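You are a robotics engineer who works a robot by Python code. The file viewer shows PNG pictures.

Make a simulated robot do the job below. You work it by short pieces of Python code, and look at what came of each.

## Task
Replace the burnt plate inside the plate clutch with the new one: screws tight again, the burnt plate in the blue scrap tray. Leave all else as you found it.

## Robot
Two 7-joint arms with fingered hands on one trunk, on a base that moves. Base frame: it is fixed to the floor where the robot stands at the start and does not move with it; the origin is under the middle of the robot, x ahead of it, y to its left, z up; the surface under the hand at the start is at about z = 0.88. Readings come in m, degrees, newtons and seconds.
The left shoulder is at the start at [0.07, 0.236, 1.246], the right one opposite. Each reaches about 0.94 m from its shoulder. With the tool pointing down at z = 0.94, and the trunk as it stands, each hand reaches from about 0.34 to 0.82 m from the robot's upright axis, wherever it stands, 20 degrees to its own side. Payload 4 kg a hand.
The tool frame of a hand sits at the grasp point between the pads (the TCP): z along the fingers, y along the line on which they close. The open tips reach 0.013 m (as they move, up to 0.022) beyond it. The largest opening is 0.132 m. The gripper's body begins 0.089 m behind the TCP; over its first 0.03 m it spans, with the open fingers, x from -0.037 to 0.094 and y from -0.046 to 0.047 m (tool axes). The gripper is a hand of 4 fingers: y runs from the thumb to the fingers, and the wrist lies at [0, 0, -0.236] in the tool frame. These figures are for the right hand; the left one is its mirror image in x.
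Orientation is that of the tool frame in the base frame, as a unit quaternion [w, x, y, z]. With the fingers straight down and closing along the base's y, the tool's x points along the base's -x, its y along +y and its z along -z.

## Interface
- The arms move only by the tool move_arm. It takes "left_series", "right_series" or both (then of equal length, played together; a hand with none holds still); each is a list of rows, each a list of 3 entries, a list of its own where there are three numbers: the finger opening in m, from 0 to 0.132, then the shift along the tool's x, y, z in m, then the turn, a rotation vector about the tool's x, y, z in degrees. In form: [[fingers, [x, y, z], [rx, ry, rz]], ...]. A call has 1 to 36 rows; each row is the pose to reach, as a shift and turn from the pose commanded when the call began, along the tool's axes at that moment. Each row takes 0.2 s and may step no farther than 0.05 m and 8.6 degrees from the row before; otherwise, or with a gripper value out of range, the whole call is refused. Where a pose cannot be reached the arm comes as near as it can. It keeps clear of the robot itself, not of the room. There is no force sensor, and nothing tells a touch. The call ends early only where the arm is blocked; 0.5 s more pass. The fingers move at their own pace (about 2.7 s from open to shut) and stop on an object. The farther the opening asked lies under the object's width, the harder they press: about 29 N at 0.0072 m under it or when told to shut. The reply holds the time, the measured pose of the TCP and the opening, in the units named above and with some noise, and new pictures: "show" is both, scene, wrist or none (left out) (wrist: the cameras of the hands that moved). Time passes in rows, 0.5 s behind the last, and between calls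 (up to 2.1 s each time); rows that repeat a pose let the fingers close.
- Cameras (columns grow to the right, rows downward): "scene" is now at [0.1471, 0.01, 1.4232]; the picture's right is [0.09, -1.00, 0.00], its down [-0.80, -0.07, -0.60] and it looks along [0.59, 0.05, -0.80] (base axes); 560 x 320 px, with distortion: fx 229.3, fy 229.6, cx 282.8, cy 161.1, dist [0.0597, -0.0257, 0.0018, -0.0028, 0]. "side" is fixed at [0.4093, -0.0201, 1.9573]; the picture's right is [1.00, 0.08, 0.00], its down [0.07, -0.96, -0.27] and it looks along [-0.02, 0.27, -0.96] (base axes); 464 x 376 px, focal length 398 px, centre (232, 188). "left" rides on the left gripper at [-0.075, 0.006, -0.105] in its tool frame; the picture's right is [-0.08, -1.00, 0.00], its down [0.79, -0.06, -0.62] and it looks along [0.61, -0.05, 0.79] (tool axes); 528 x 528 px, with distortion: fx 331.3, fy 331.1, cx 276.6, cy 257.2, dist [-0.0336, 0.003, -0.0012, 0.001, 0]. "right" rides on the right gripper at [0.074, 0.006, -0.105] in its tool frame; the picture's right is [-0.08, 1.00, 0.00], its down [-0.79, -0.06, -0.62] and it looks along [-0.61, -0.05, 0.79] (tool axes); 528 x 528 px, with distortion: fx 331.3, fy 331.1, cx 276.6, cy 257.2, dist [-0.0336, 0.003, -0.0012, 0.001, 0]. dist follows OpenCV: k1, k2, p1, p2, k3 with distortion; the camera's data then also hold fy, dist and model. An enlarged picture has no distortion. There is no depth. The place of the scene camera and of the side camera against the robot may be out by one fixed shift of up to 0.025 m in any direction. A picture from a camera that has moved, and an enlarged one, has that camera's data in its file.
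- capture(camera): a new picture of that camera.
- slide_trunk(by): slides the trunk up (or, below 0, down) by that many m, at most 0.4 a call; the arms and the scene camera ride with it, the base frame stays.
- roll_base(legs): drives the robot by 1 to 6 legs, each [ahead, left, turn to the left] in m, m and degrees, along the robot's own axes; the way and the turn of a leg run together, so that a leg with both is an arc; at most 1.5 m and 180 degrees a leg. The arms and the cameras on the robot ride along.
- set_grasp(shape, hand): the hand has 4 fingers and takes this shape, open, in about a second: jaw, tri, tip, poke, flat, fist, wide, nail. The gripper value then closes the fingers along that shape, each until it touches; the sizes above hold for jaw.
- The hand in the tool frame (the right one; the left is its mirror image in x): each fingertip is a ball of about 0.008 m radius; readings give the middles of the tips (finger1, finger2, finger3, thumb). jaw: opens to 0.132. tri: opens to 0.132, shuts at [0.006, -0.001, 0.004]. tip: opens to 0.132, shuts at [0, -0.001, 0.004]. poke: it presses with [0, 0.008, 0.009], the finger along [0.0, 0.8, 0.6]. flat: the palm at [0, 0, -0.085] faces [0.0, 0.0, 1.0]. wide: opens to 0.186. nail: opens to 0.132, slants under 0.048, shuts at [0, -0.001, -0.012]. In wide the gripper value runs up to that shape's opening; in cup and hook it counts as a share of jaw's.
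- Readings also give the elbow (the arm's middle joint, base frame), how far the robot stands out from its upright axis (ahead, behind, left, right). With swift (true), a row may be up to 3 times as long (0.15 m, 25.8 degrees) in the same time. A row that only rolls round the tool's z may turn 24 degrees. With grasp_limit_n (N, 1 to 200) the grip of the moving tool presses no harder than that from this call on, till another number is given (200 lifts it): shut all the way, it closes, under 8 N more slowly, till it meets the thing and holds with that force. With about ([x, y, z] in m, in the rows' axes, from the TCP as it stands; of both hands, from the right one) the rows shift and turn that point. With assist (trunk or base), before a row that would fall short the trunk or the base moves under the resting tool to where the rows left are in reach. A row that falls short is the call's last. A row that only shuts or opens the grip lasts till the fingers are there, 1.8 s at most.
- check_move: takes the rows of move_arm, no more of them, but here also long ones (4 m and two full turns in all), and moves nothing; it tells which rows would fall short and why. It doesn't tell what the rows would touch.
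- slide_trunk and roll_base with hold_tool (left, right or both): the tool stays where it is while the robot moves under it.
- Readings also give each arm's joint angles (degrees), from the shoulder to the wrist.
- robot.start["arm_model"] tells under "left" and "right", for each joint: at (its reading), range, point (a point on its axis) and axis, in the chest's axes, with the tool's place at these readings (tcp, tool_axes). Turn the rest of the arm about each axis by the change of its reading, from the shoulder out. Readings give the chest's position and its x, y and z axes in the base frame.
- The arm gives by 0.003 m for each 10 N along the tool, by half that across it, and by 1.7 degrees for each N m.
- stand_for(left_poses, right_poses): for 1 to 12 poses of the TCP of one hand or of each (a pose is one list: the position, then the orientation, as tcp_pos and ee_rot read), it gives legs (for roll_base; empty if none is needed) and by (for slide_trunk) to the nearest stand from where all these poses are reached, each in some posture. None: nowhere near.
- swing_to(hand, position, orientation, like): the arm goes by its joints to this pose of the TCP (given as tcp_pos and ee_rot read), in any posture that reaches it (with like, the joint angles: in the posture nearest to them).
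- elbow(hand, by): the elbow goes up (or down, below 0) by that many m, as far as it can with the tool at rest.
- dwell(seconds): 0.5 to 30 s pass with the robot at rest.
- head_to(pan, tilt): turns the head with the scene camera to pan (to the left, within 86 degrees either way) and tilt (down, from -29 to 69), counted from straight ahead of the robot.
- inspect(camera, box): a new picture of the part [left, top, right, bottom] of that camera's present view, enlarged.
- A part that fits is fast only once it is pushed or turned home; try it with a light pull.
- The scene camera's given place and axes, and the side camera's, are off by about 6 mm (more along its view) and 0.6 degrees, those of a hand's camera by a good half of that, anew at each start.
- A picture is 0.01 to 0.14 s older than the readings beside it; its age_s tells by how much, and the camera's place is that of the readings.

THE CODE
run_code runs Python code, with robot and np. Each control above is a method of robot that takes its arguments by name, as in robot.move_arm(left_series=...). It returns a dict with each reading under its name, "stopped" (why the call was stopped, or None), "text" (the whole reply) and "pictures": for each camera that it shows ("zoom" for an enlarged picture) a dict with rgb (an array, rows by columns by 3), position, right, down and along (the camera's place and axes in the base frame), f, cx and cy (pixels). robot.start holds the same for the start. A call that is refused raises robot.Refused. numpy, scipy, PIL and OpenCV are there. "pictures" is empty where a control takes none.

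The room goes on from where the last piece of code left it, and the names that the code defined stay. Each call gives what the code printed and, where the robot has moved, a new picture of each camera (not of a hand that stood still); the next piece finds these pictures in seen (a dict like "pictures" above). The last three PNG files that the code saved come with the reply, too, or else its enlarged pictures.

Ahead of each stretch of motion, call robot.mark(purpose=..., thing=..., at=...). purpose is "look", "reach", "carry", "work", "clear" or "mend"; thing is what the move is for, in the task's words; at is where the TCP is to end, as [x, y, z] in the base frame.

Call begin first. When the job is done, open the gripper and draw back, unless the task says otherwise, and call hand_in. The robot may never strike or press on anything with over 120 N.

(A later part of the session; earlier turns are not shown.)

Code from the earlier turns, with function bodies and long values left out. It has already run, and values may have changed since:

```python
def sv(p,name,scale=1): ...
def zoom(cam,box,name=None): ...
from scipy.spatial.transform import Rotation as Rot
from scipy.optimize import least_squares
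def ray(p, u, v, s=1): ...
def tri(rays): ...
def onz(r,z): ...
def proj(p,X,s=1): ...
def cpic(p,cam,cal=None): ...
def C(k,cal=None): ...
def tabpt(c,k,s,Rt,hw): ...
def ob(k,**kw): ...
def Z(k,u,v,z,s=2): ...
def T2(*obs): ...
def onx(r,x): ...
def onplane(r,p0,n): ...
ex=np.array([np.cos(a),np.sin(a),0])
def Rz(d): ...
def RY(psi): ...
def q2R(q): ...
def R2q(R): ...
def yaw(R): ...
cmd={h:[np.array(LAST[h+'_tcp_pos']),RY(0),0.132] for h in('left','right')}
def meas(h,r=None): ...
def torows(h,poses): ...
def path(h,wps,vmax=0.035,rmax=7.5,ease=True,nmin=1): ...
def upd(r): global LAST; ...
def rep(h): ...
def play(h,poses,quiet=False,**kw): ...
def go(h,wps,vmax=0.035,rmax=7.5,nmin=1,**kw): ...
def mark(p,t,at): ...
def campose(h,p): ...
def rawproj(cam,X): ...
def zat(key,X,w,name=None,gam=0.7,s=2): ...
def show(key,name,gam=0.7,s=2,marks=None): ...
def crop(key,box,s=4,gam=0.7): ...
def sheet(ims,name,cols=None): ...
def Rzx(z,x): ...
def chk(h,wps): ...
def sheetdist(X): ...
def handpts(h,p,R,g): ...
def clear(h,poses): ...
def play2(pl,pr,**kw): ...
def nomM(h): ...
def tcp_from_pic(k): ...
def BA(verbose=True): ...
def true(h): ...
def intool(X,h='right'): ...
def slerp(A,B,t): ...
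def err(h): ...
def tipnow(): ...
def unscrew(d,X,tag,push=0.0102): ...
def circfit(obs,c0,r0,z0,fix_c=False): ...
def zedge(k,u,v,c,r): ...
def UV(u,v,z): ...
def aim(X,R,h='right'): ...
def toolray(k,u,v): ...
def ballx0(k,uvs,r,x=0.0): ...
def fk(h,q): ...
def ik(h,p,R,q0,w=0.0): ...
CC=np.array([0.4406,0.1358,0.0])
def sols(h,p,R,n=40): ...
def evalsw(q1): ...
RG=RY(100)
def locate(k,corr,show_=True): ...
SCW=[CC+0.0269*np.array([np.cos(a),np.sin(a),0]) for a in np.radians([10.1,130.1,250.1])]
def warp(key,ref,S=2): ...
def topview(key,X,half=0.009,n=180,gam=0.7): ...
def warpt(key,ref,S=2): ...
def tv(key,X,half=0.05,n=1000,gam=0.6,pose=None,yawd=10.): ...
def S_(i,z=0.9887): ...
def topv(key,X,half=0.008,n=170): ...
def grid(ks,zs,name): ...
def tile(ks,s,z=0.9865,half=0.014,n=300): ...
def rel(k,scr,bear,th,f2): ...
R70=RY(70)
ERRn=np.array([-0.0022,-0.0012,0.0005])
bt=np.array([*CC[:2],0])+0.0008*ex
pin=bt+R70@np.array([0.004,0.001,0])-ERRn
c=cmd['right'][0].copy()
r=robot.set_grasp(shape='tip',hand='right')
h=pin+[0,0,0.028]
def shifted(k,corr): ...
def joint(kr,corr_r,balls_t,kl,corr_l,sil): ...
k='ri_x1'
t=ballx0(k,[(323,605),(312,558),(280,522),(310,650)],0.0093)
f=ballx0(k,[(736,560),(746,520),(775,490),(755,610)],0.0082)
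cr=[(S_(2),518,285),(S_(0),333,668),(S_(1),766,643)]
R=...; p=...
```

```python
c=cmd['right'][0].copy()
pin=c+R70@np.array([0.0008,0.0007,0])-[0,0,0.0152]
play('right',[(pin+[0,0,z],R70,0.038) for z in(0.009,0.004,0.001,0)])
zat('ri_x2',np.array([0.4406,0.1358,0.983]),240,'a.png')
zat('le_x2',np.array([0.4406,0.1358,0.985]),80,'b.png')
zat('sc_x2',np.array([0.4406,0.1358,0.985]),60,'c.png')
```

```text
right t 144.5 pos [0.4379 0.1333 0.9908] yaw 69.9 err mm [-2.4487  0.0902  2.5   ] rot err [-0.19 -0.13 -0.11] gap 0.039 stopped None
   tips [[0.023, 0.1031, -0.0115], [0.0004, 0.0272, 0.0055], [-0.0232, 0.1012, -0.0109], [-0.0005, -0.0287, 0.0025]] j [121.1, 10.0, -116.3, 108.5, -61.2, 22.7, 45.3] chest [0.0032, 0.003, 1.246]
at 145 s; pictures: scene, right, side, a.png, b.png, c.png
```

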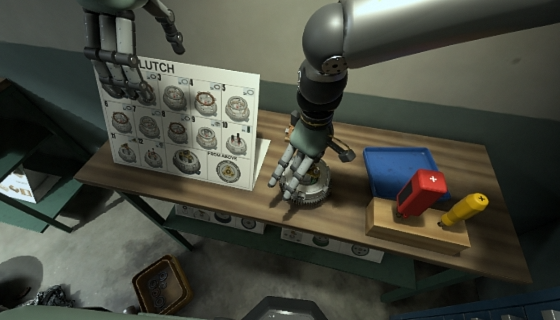

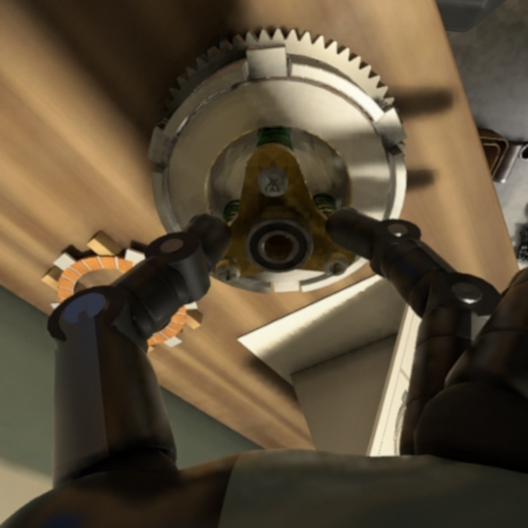

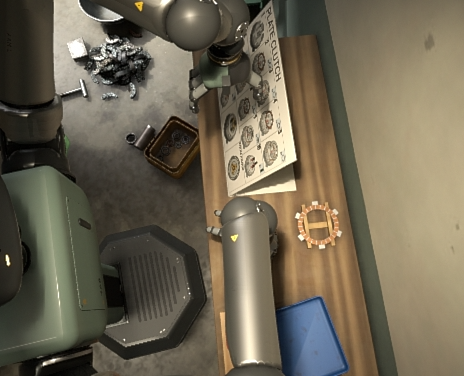

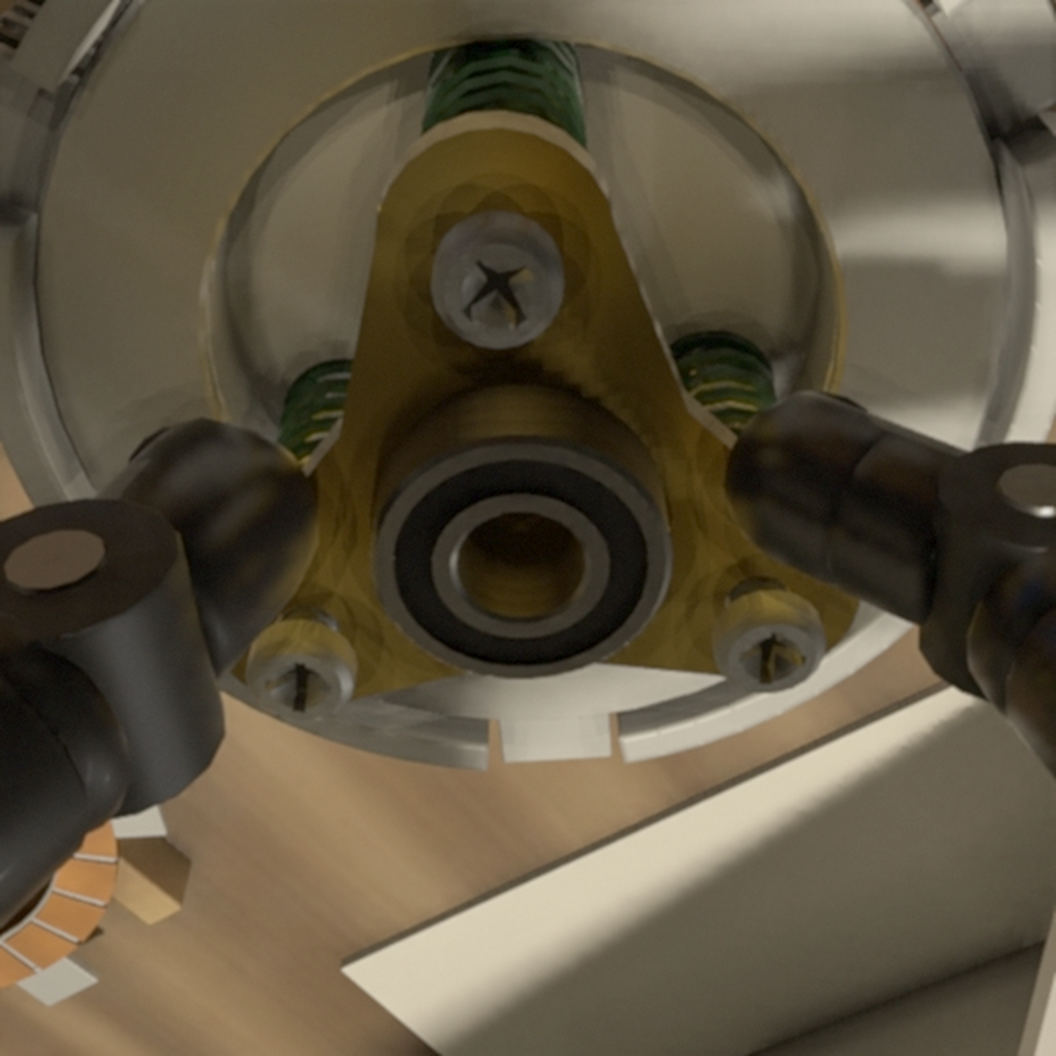

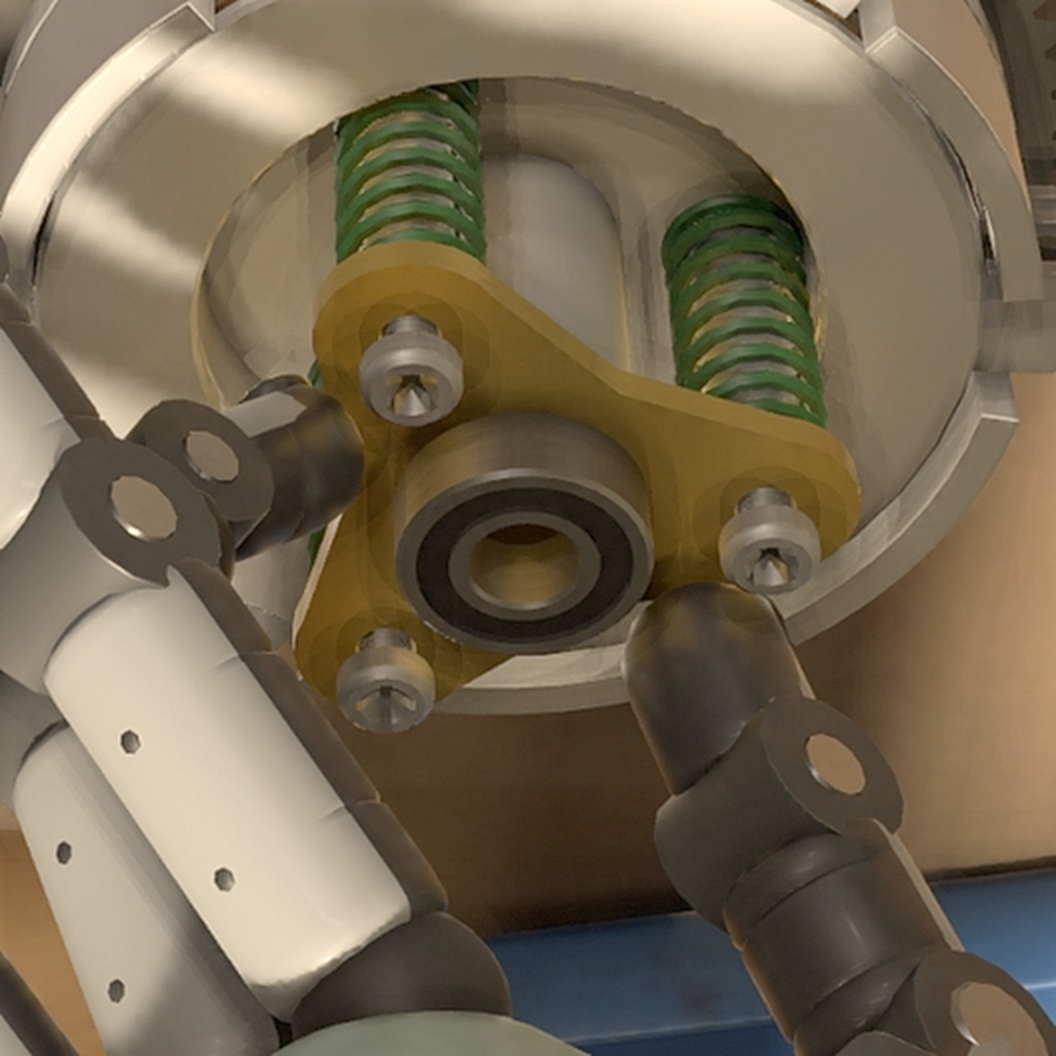

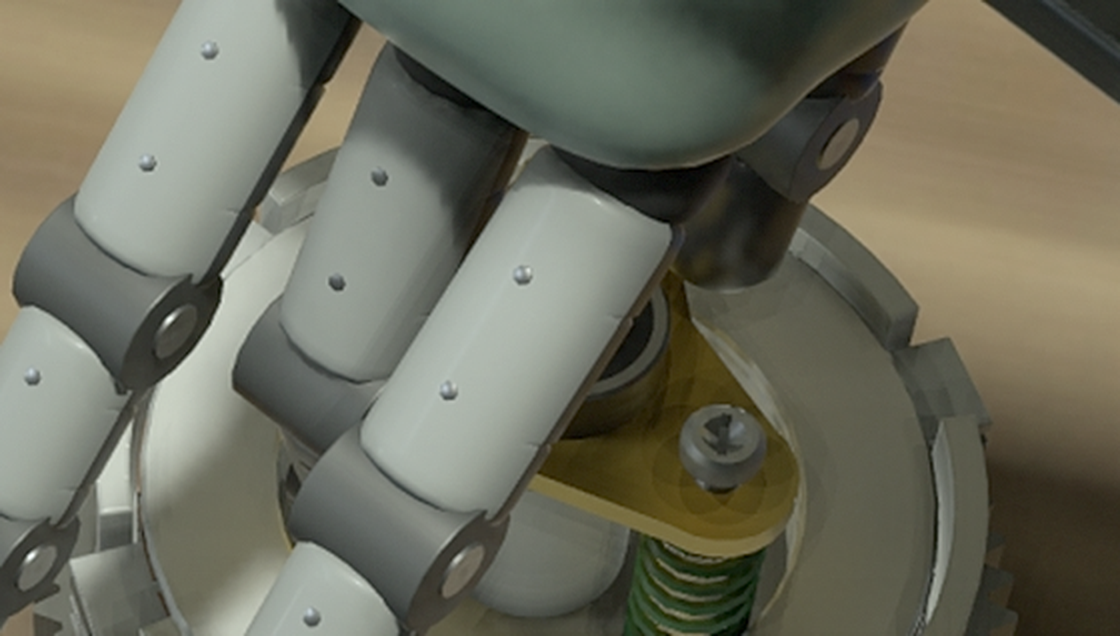

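```python
k='ri_x2'
t=ballx0(k,[(318,515),(305,472),(272,440),(305,565)],0.0093);f=ballx0(k,[(726,478),(737,438),(765,408),(745,528)],0.0082);print(t,f)
cr=[(S_(2),497,285),(S_(0),300,683),(S_(1),770,657)]
print(locate(k,cr)[0])
p,R=joint(k,cr,{'t':(np.array([0,*t]),0.0093),'f':(np.array([0,*f]),0.0082)},'le_x2',[(S_(1),412,392),(S_(0),770,561),(S_(2),385,702)],{'t':[(622,665),(636,620),(672,590),(628,700)],'f':[(363,450),(353,415),(328,395),(352,498)]})
print(p,'centre in tool',R.T@(np.array([*CC[:2],0.9893])-p), cmd['right'][0])
```

```text
[-0.0287  0.0035] [0.0268 0.0046]
locate: shift mm [-0.2269  1.0116 -0.1195] yaw 0.02 res [ 0.6  2.5 -2.8 -0.7  2.  -2.3]
[0.4385 0.1317 0.99  ]
  far cam res [-0.9 -1.3  0.4  0.8  0.4  0.5]
  joint shift [-0.2  1.  -0.1] -0.22 res [-0.   2.3 -1.3 -0.3  3.2 -3.5  0.2 -1.1 -2.1  1.8  0.5  3.1  0.2 -0.7]
[0.4385 0.1317 0.99  ] centre in tool [-0.0046 -0.0005  0.0007] [0.4403 0.1332 0.9883]
at 145 s; pictures: none, as the robot has not moved
```

```python
pin=cmd['right'][0].copy()-[0,0,0.002]
play('right',[(pin,R70,0.038),(pin,R70,0.038),(pin,R70,0.016),(pin,R70,0.016),(pin,R70,0.016)],grasp_limit_n=12)
zat('ri_x3',np.array([0.4406,0.1358,0.983]),240,'a.png')
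zat('le_x3',np.array([0.4406,0.1358,0.985]),80,'b.png')
```

```text
right t 145.8 pos [0.4371 0.1324 0.9888] yaw 69.9 err mm [-3.2487 -0.8098  2.5   ] rot err [-0.25 -0.04 -0.11] gap 0.0378 stopped None
   tips [[0.0227, 0.0938, -0.0057], [-0.0003, 0.0266, 0.0052], [-0.0236, 0.0979, -0.0079], [-0.0002, -0.0277, 0.0031]] j [120.9, 10.0, -116.5, 108.6, -61.2, 22.4, 45.3] chest [0.0031, 0.0027, 1.246]
at 146 s; pictures: scene, side, a.png, b.png
```

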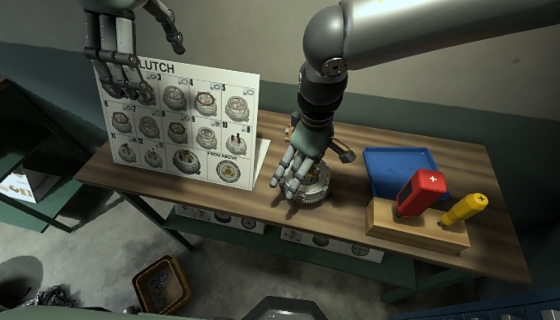

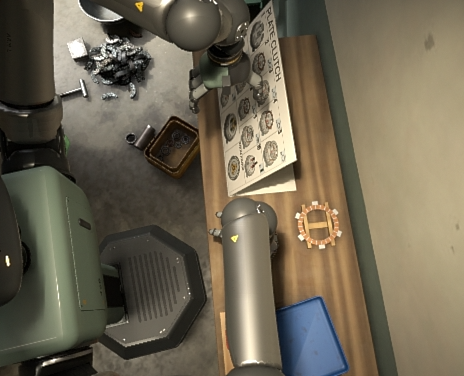

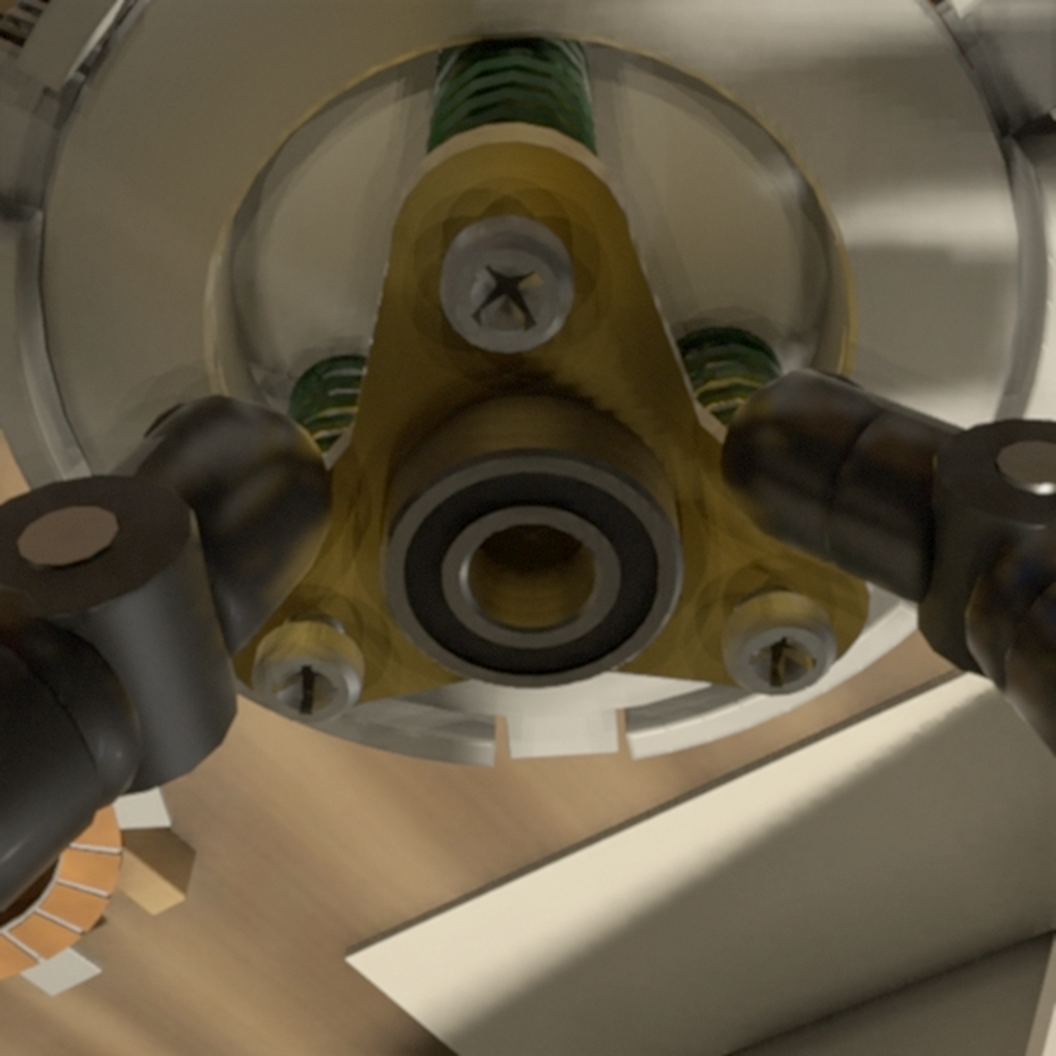

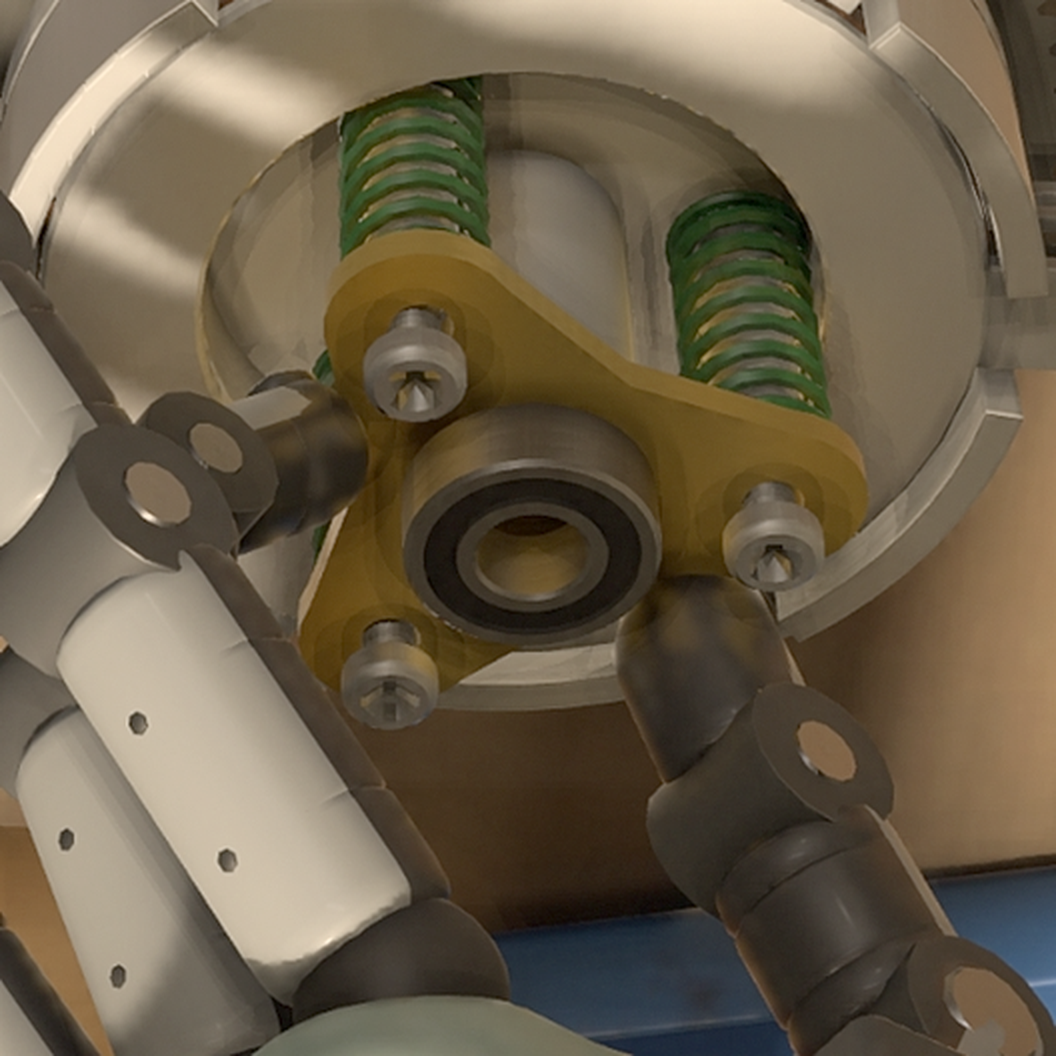

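```python
r=robot.dwell(seconds=0.5);upd(r);rep('right')
zat('ri_x4',np.array([0.4406,0.1358,0.983]),200,'a.png',gam=0.5)
zat('le_x4',np.array([0.4406,0.1358,0.985]),70,'b.png',gam=0.55)
zat('sc_x4',np.array([0.4486,0.1258,0.985]),40,'c.png',gam=0.55)
```

```text
right t 146.3 pos [0.4371 0.1324 0.9888] yaw 69.9 err mm [-3.2487 -0.8098  2.5   ] rot err [-0.25 -0.04 -0.11] gap 0.0378 stopped None
   tips [[0.0241, 0.0919, -0.0051], [-0.0003, 0.0266, 0.0052], [-0.0236, 0.0979, -0.0079], [-0.0002, -0.0277, 0.0031]] j [120.9, 10.0, -116.5, 108.6, -61.2, 22.4, 45.3] chest [0.0028, 0.0017, 1.2461]
at 146 s; pictures: scene, side, a.png, b.png, c.png
```

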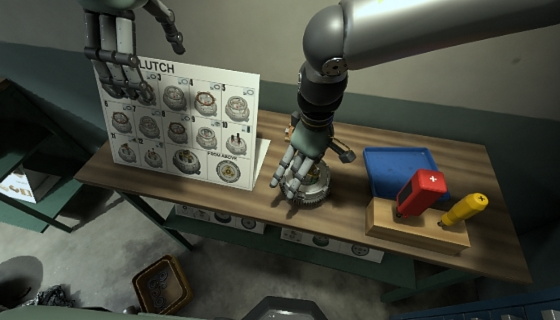

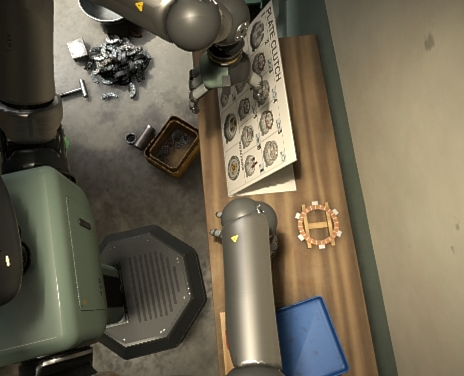

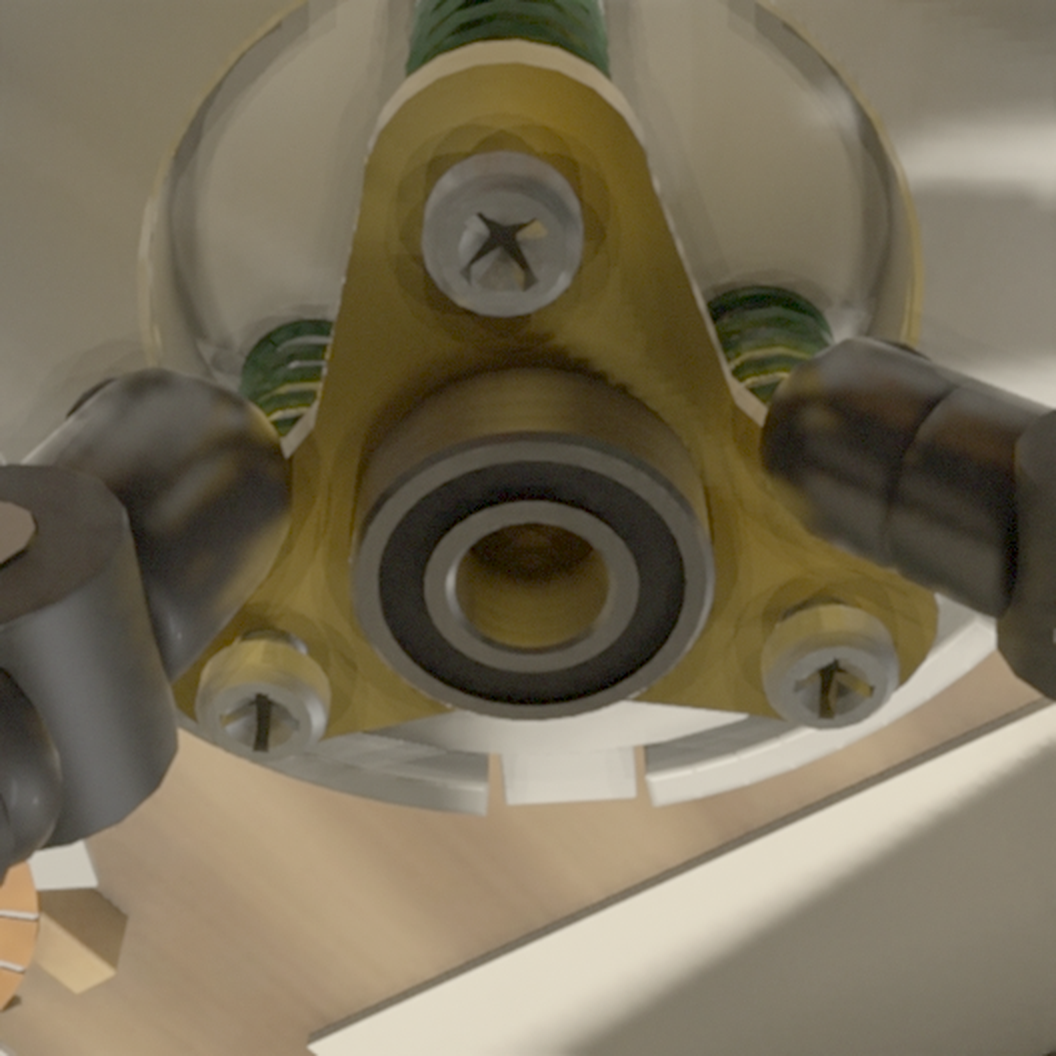

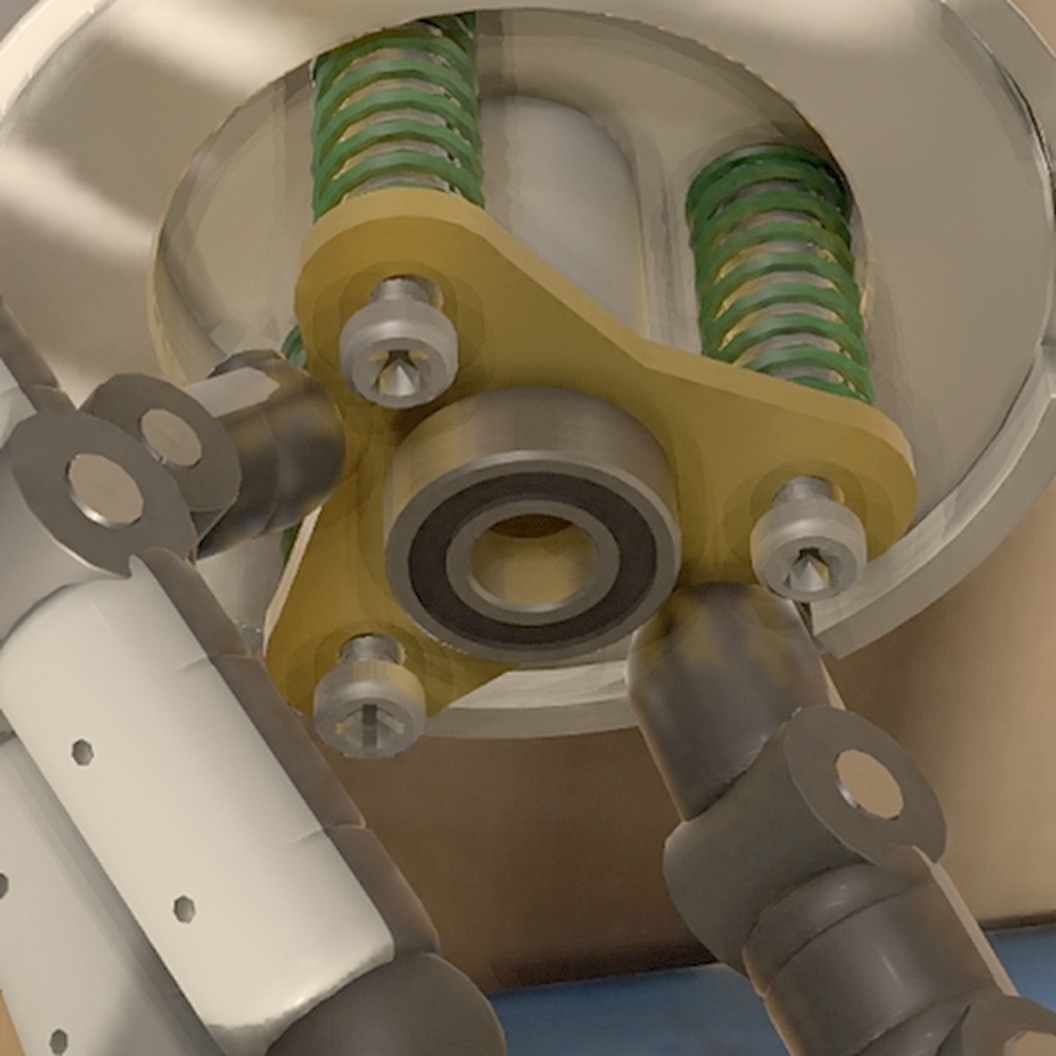

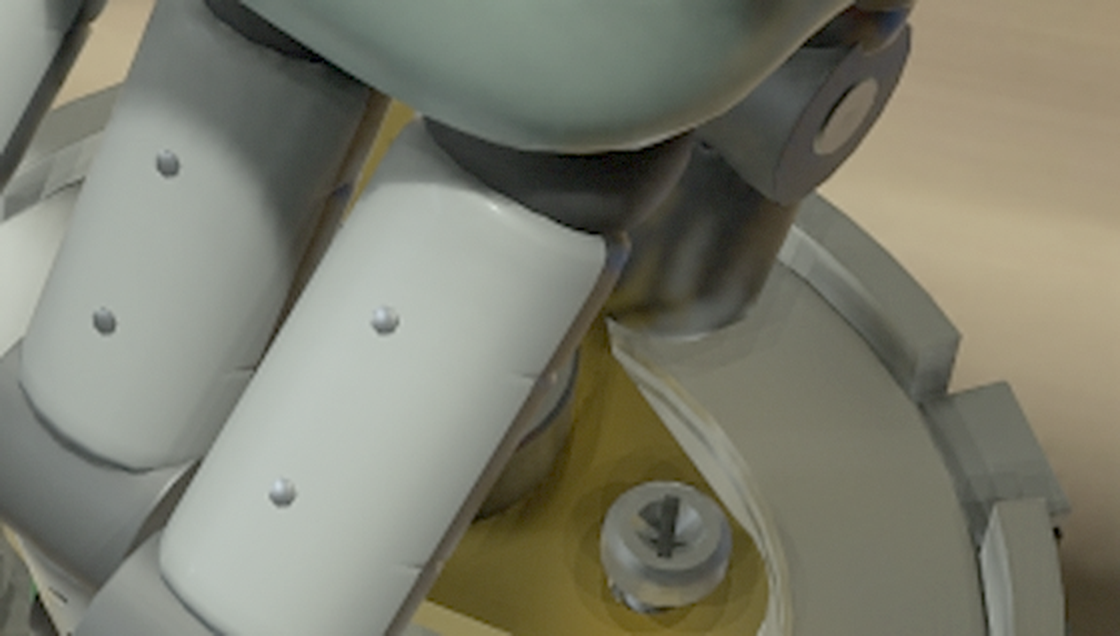

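```python
pin=cmd['right'][0].copy()+[0,0,0.0035]
play('right',[(pin-[0,0,0.0015],R70,0.016),(pin,R70,0.016),(pin,R70,0.016),(pin,R70,0.016)])
zat('ri_x5',np.array([0.4406,0.1358,0.983]),200,'a.png',gam=0.5)
zat('le_x5',np.array([0.4406,0.1358,0.985]),70,'b.png',gam=0.55)
```

```text
right t 147.6 pos [0.4378 0.1327 0.9901] yaw 70.0 err mm [-2.5487 -0.5098  0.3   ] rot err [-0.32  0.06  0.05] gap 0.0325 stopped None
   tips [[0.0235, 0.0875, -0.0017], [0.0, 0.0233, 0.0055], [-0.0232, 0.0929, -0.0042], [0.0008, -0.0228, 0.0017]] j [121.1, 10.0, -116.3, 108.4, -61.4, 22.9, 45.1] chest [0.0023, 0.0017, 1.2461]
at 148 s; pictures: scene, right, side, a.png, b.png
```

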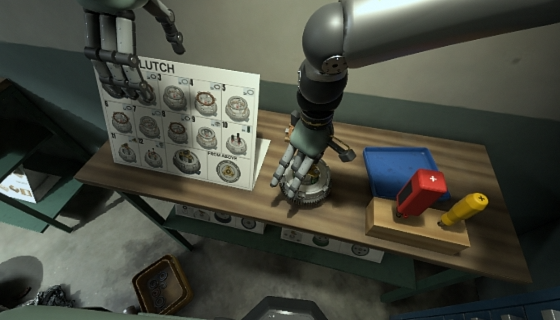

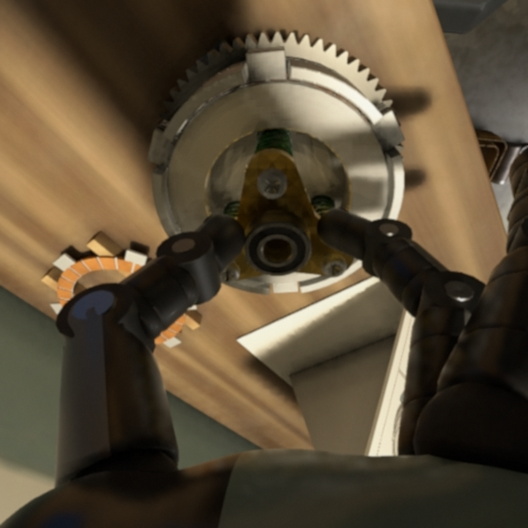

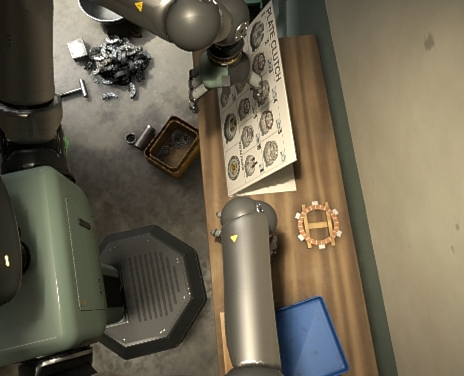

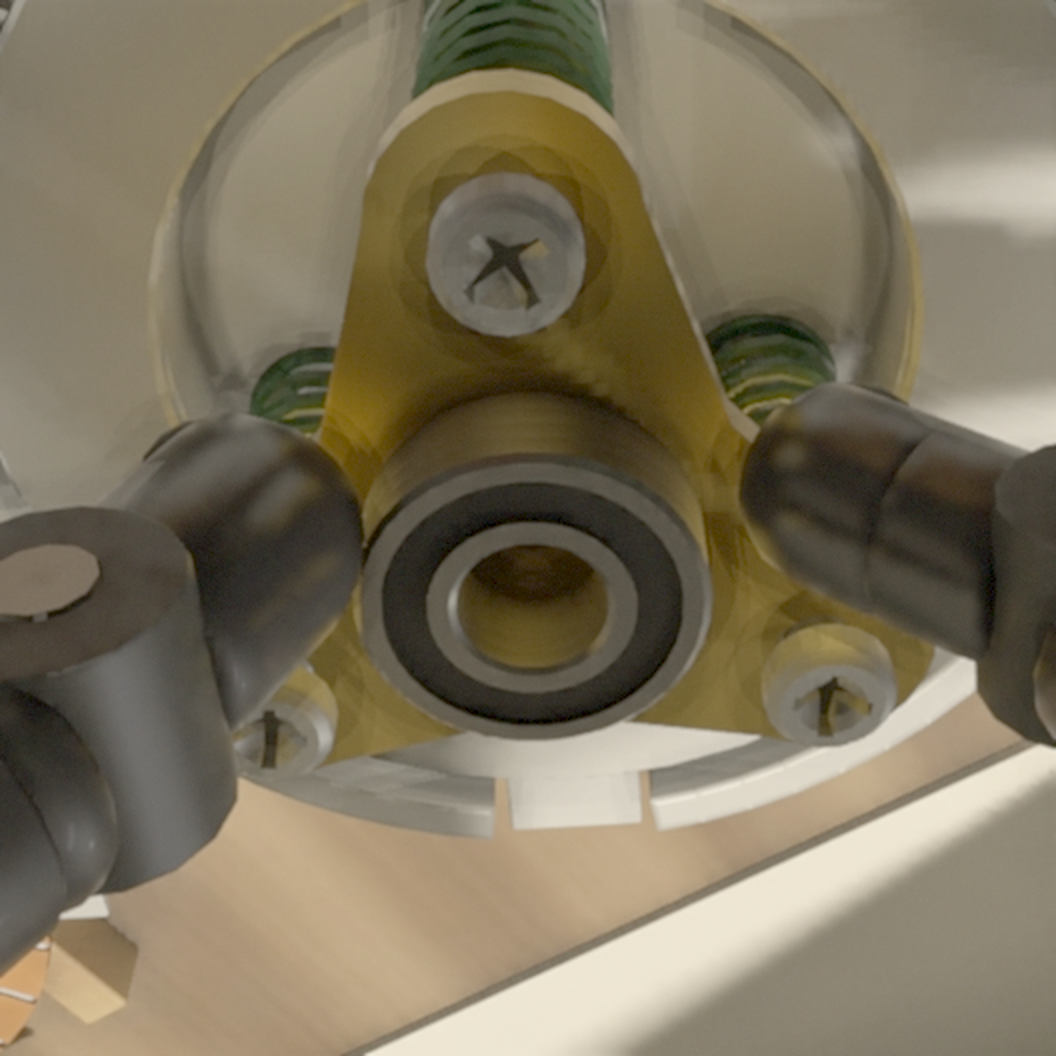

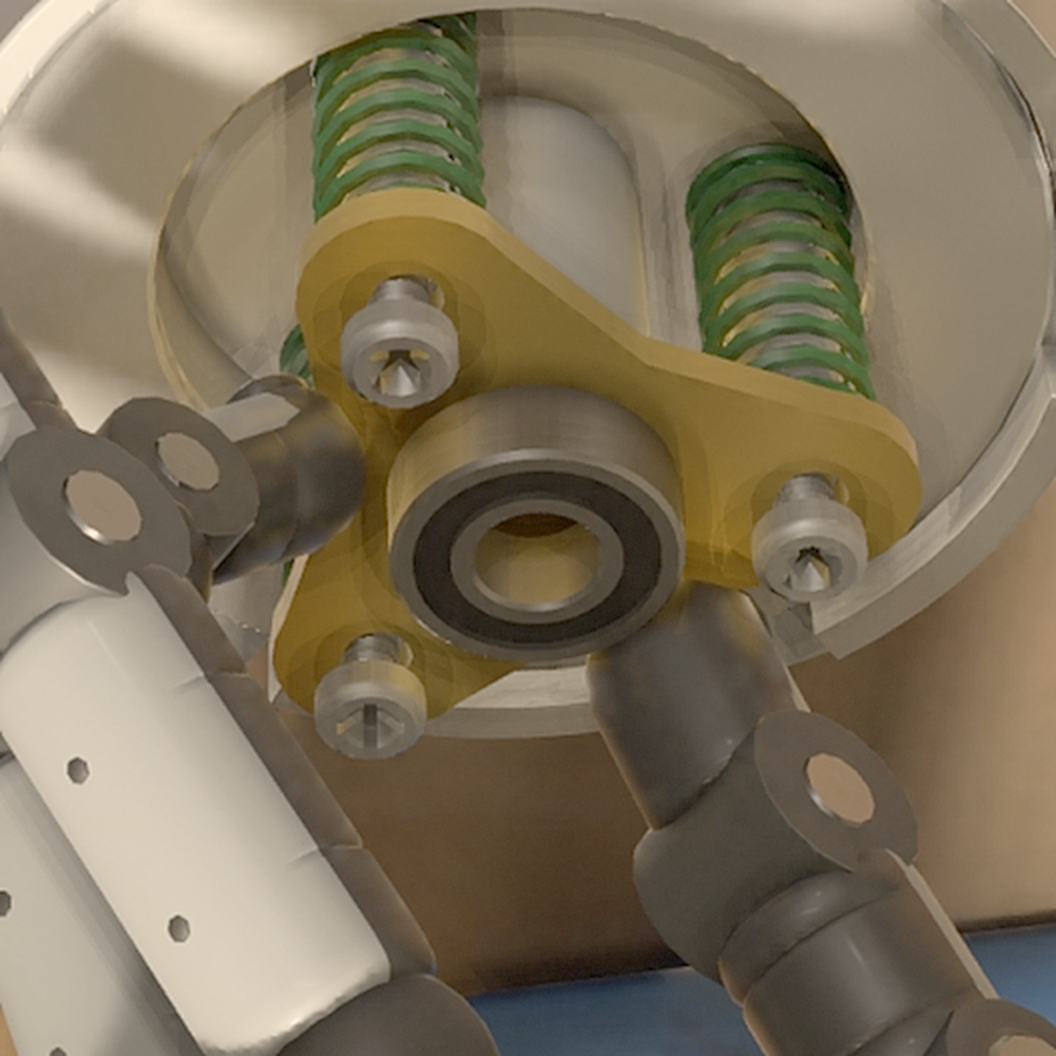

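```python
pin=cmd['right'][0].copy()+[0,0,0.0022]
play('right',[(pin,R70,0.016),(pin,R70,0.016),(pin,R70,0.016)])
zat('ri_x6',np.array([0.4406,0.1358,0.983]),200,'a.png',gam=0.5)
zat('le_x6',np.array([0.4406,0.1358,0.985]),70,'b.png',gam=0.55)
```

```text
right t 148.4 pos [0.4367 0.1318 0.9921] yaw 70.0 err mm [-3.6487 -1.4098  0.1   ] rot err [-0.29  0.22  0.05] gap 0.0313 stopped None
   tips [[0.0226, 0.0789, 0.0031], [0.0, 0.0215, 0.0049], [-0.0232, 0.0879, -0.0013], [-0.0001, -0.022, 0.0021]] j [121.2, 9.9, -116.2, 108.4, -61.5, 23.1, 45.0] chest [0.0025, 0.0014, 1.2461]
at 148 s; pictures: scene, side, a.png, b.png
```

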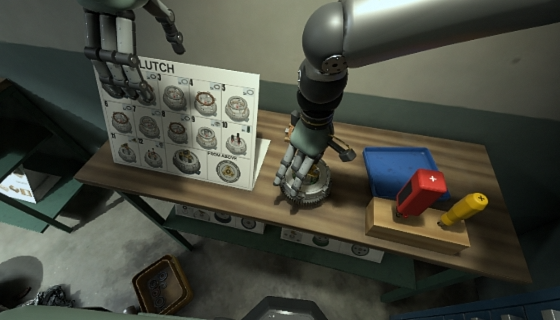

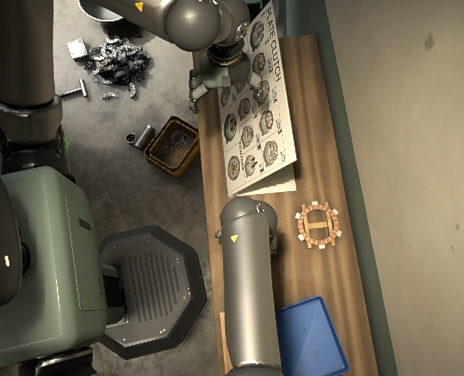

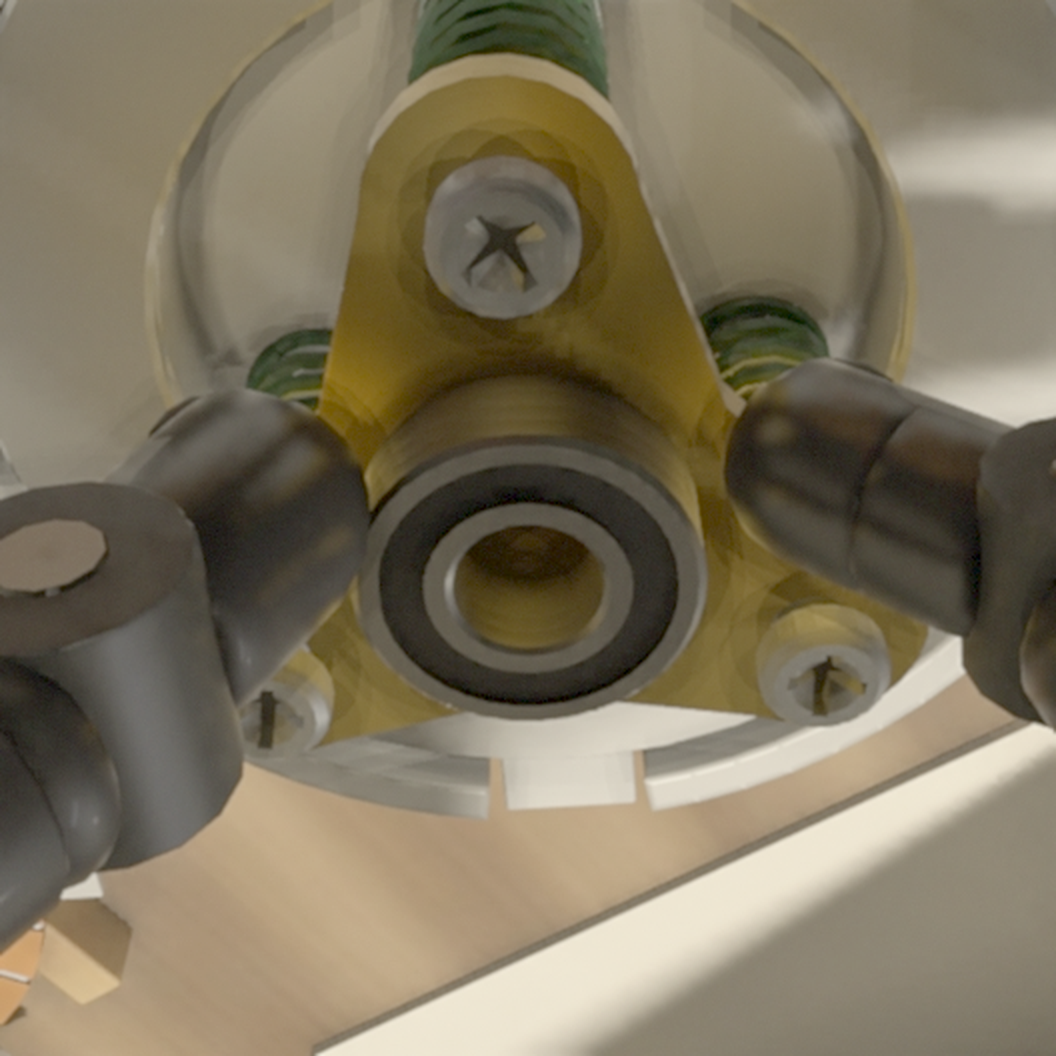

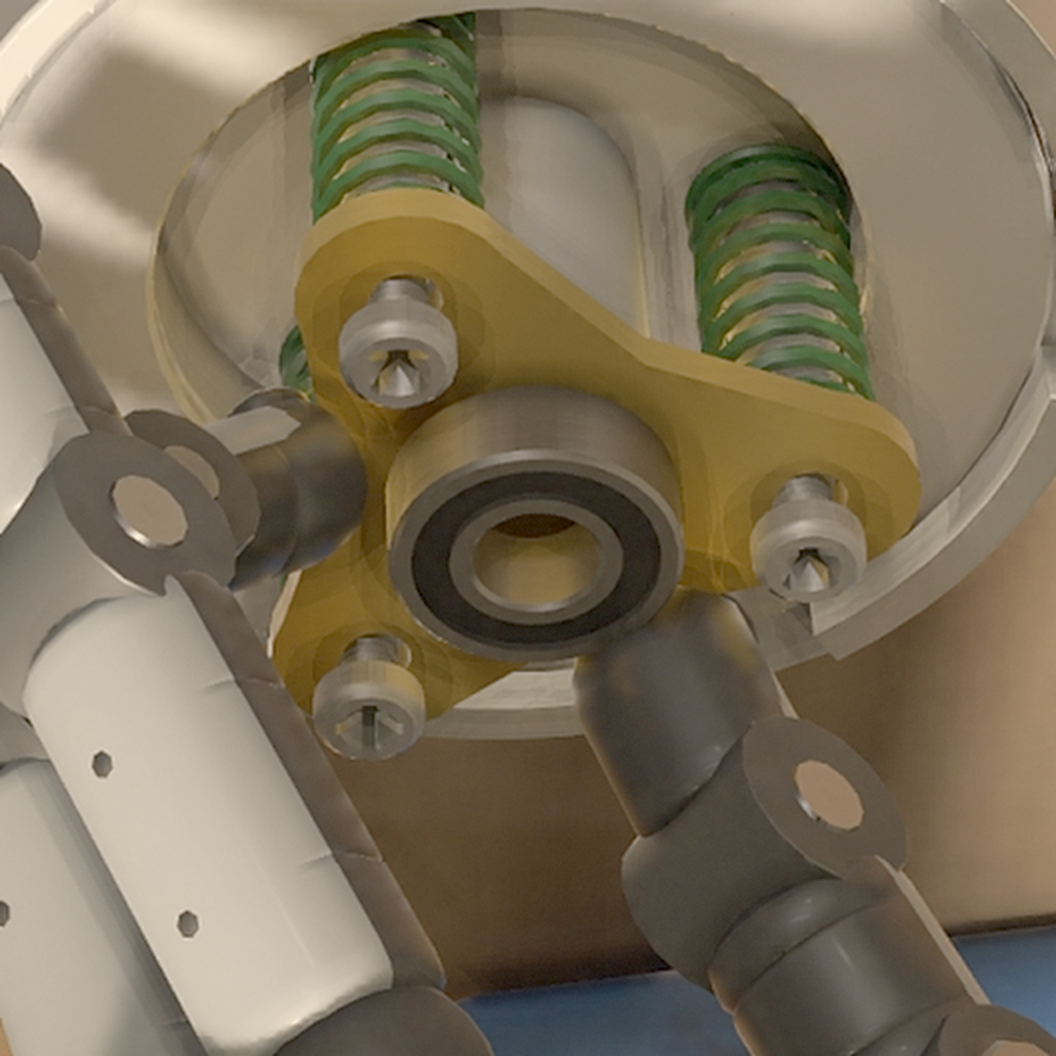

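```python
k='ri_x6'
t=ballx0(k,[(368,510),(355,460),(315,415),(355,570)],0.0093);f=ballx0(k,[(724,465),(737,420),(770,385),(748,525)],0.0082);print(t,f)
cr=[(S_(2),503,243),(S_(0),267,720),(S_(1),824,684)]
print(locate(k,cr)[0])
p,R=joint(k,cr,{'t':(np.array([0,*t]),0.0093),'f':(np.array([0,*f]),0.0082)},'le_x6',[(S_(1),399,370),(S_(0),810,565),(S_(2),369,724)],{'t':[(573,690),(578,662),(583,725)],'f':[(365,480),(355,440),(325,410),(352,530)]})
print(p,'centre in tool',R.T@(np.array([*CC[:2],0.9893])-p), cmd['right'][0])
o,d=toolray(k,530,588);print('bearing in tool',o+d*((p[2]-0.9893)-o[2])/d[2])
```

```text
[-0.0221  0.0022] [0.0228 0.0039]
locate: shift mm [ 0.5684  0.7992 -0.9384] yaw -0.2 res [-0.8  4.4 -3.7 -4.   4.6 -1.3]
[0.4377 0.1302 0.9907]
  far cam res [ 0.1 -1.4 -0.6  0.3  0.5  1.1]
  joint shift [ 0.5  0.8 -0.9] -0.24 res [-1.6  4.8 -3.9 -3.7  4.1 -1.3  1.  -1.9  1.2 -1.4  0.6  0.6 -2.1]
[0.4377 0.1302 0.9907] centre in tool [-0.0063 -0.0008  0.0013] [0.4403 0.1332 0.992 ]
bearing in tool [-0.0079 -0.001   0.0014]
at 148 s; pictures: none, as the robot has not moved
```

```python
c=cmd['right'][0].copy()
pin=c+R70@np.array([0.0045,0,0]);pin[2]=0.9866
mark('mend','lifter plate: grip it in the notches beside its bearing',pin)
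play('right',[(c,R70,0.036),(pin+[0,0,0.004],R70,0.036),(pin,R70,0.036),(pin,R70,0.036)],quiet=False)
zat('ri_x7',np.array([0.4406,0.1358,0.983]),220,'a.png',gam=0.5)
zat('le_x7',np.array([0.4406,0.1358,0.985]),70,'b.png',gam=0.55)
```

```text
right t 149.9 pos [0.4369 0.129  0.9877] yaw 69.9 err mm [-1.9096  0.0188  1.1   ] rot err [-0.07  0.09 -0.11] gap 0.0364 stopped None
   tips [[0.0236, 0.1031, -0.0115], [0.0003, 0.0267, 0.0056], [-0.0226, 0.0986, -0.0089], [0.0002, -0.0277, 0.0035]] j [120.8, 10.5, -116.3, 109.3, -61.3, 22.0, 45.5] chest [0.004, 0.0026, 1.2469]
at 150 s; pictures: scene, right, side, a.png, b.png
```

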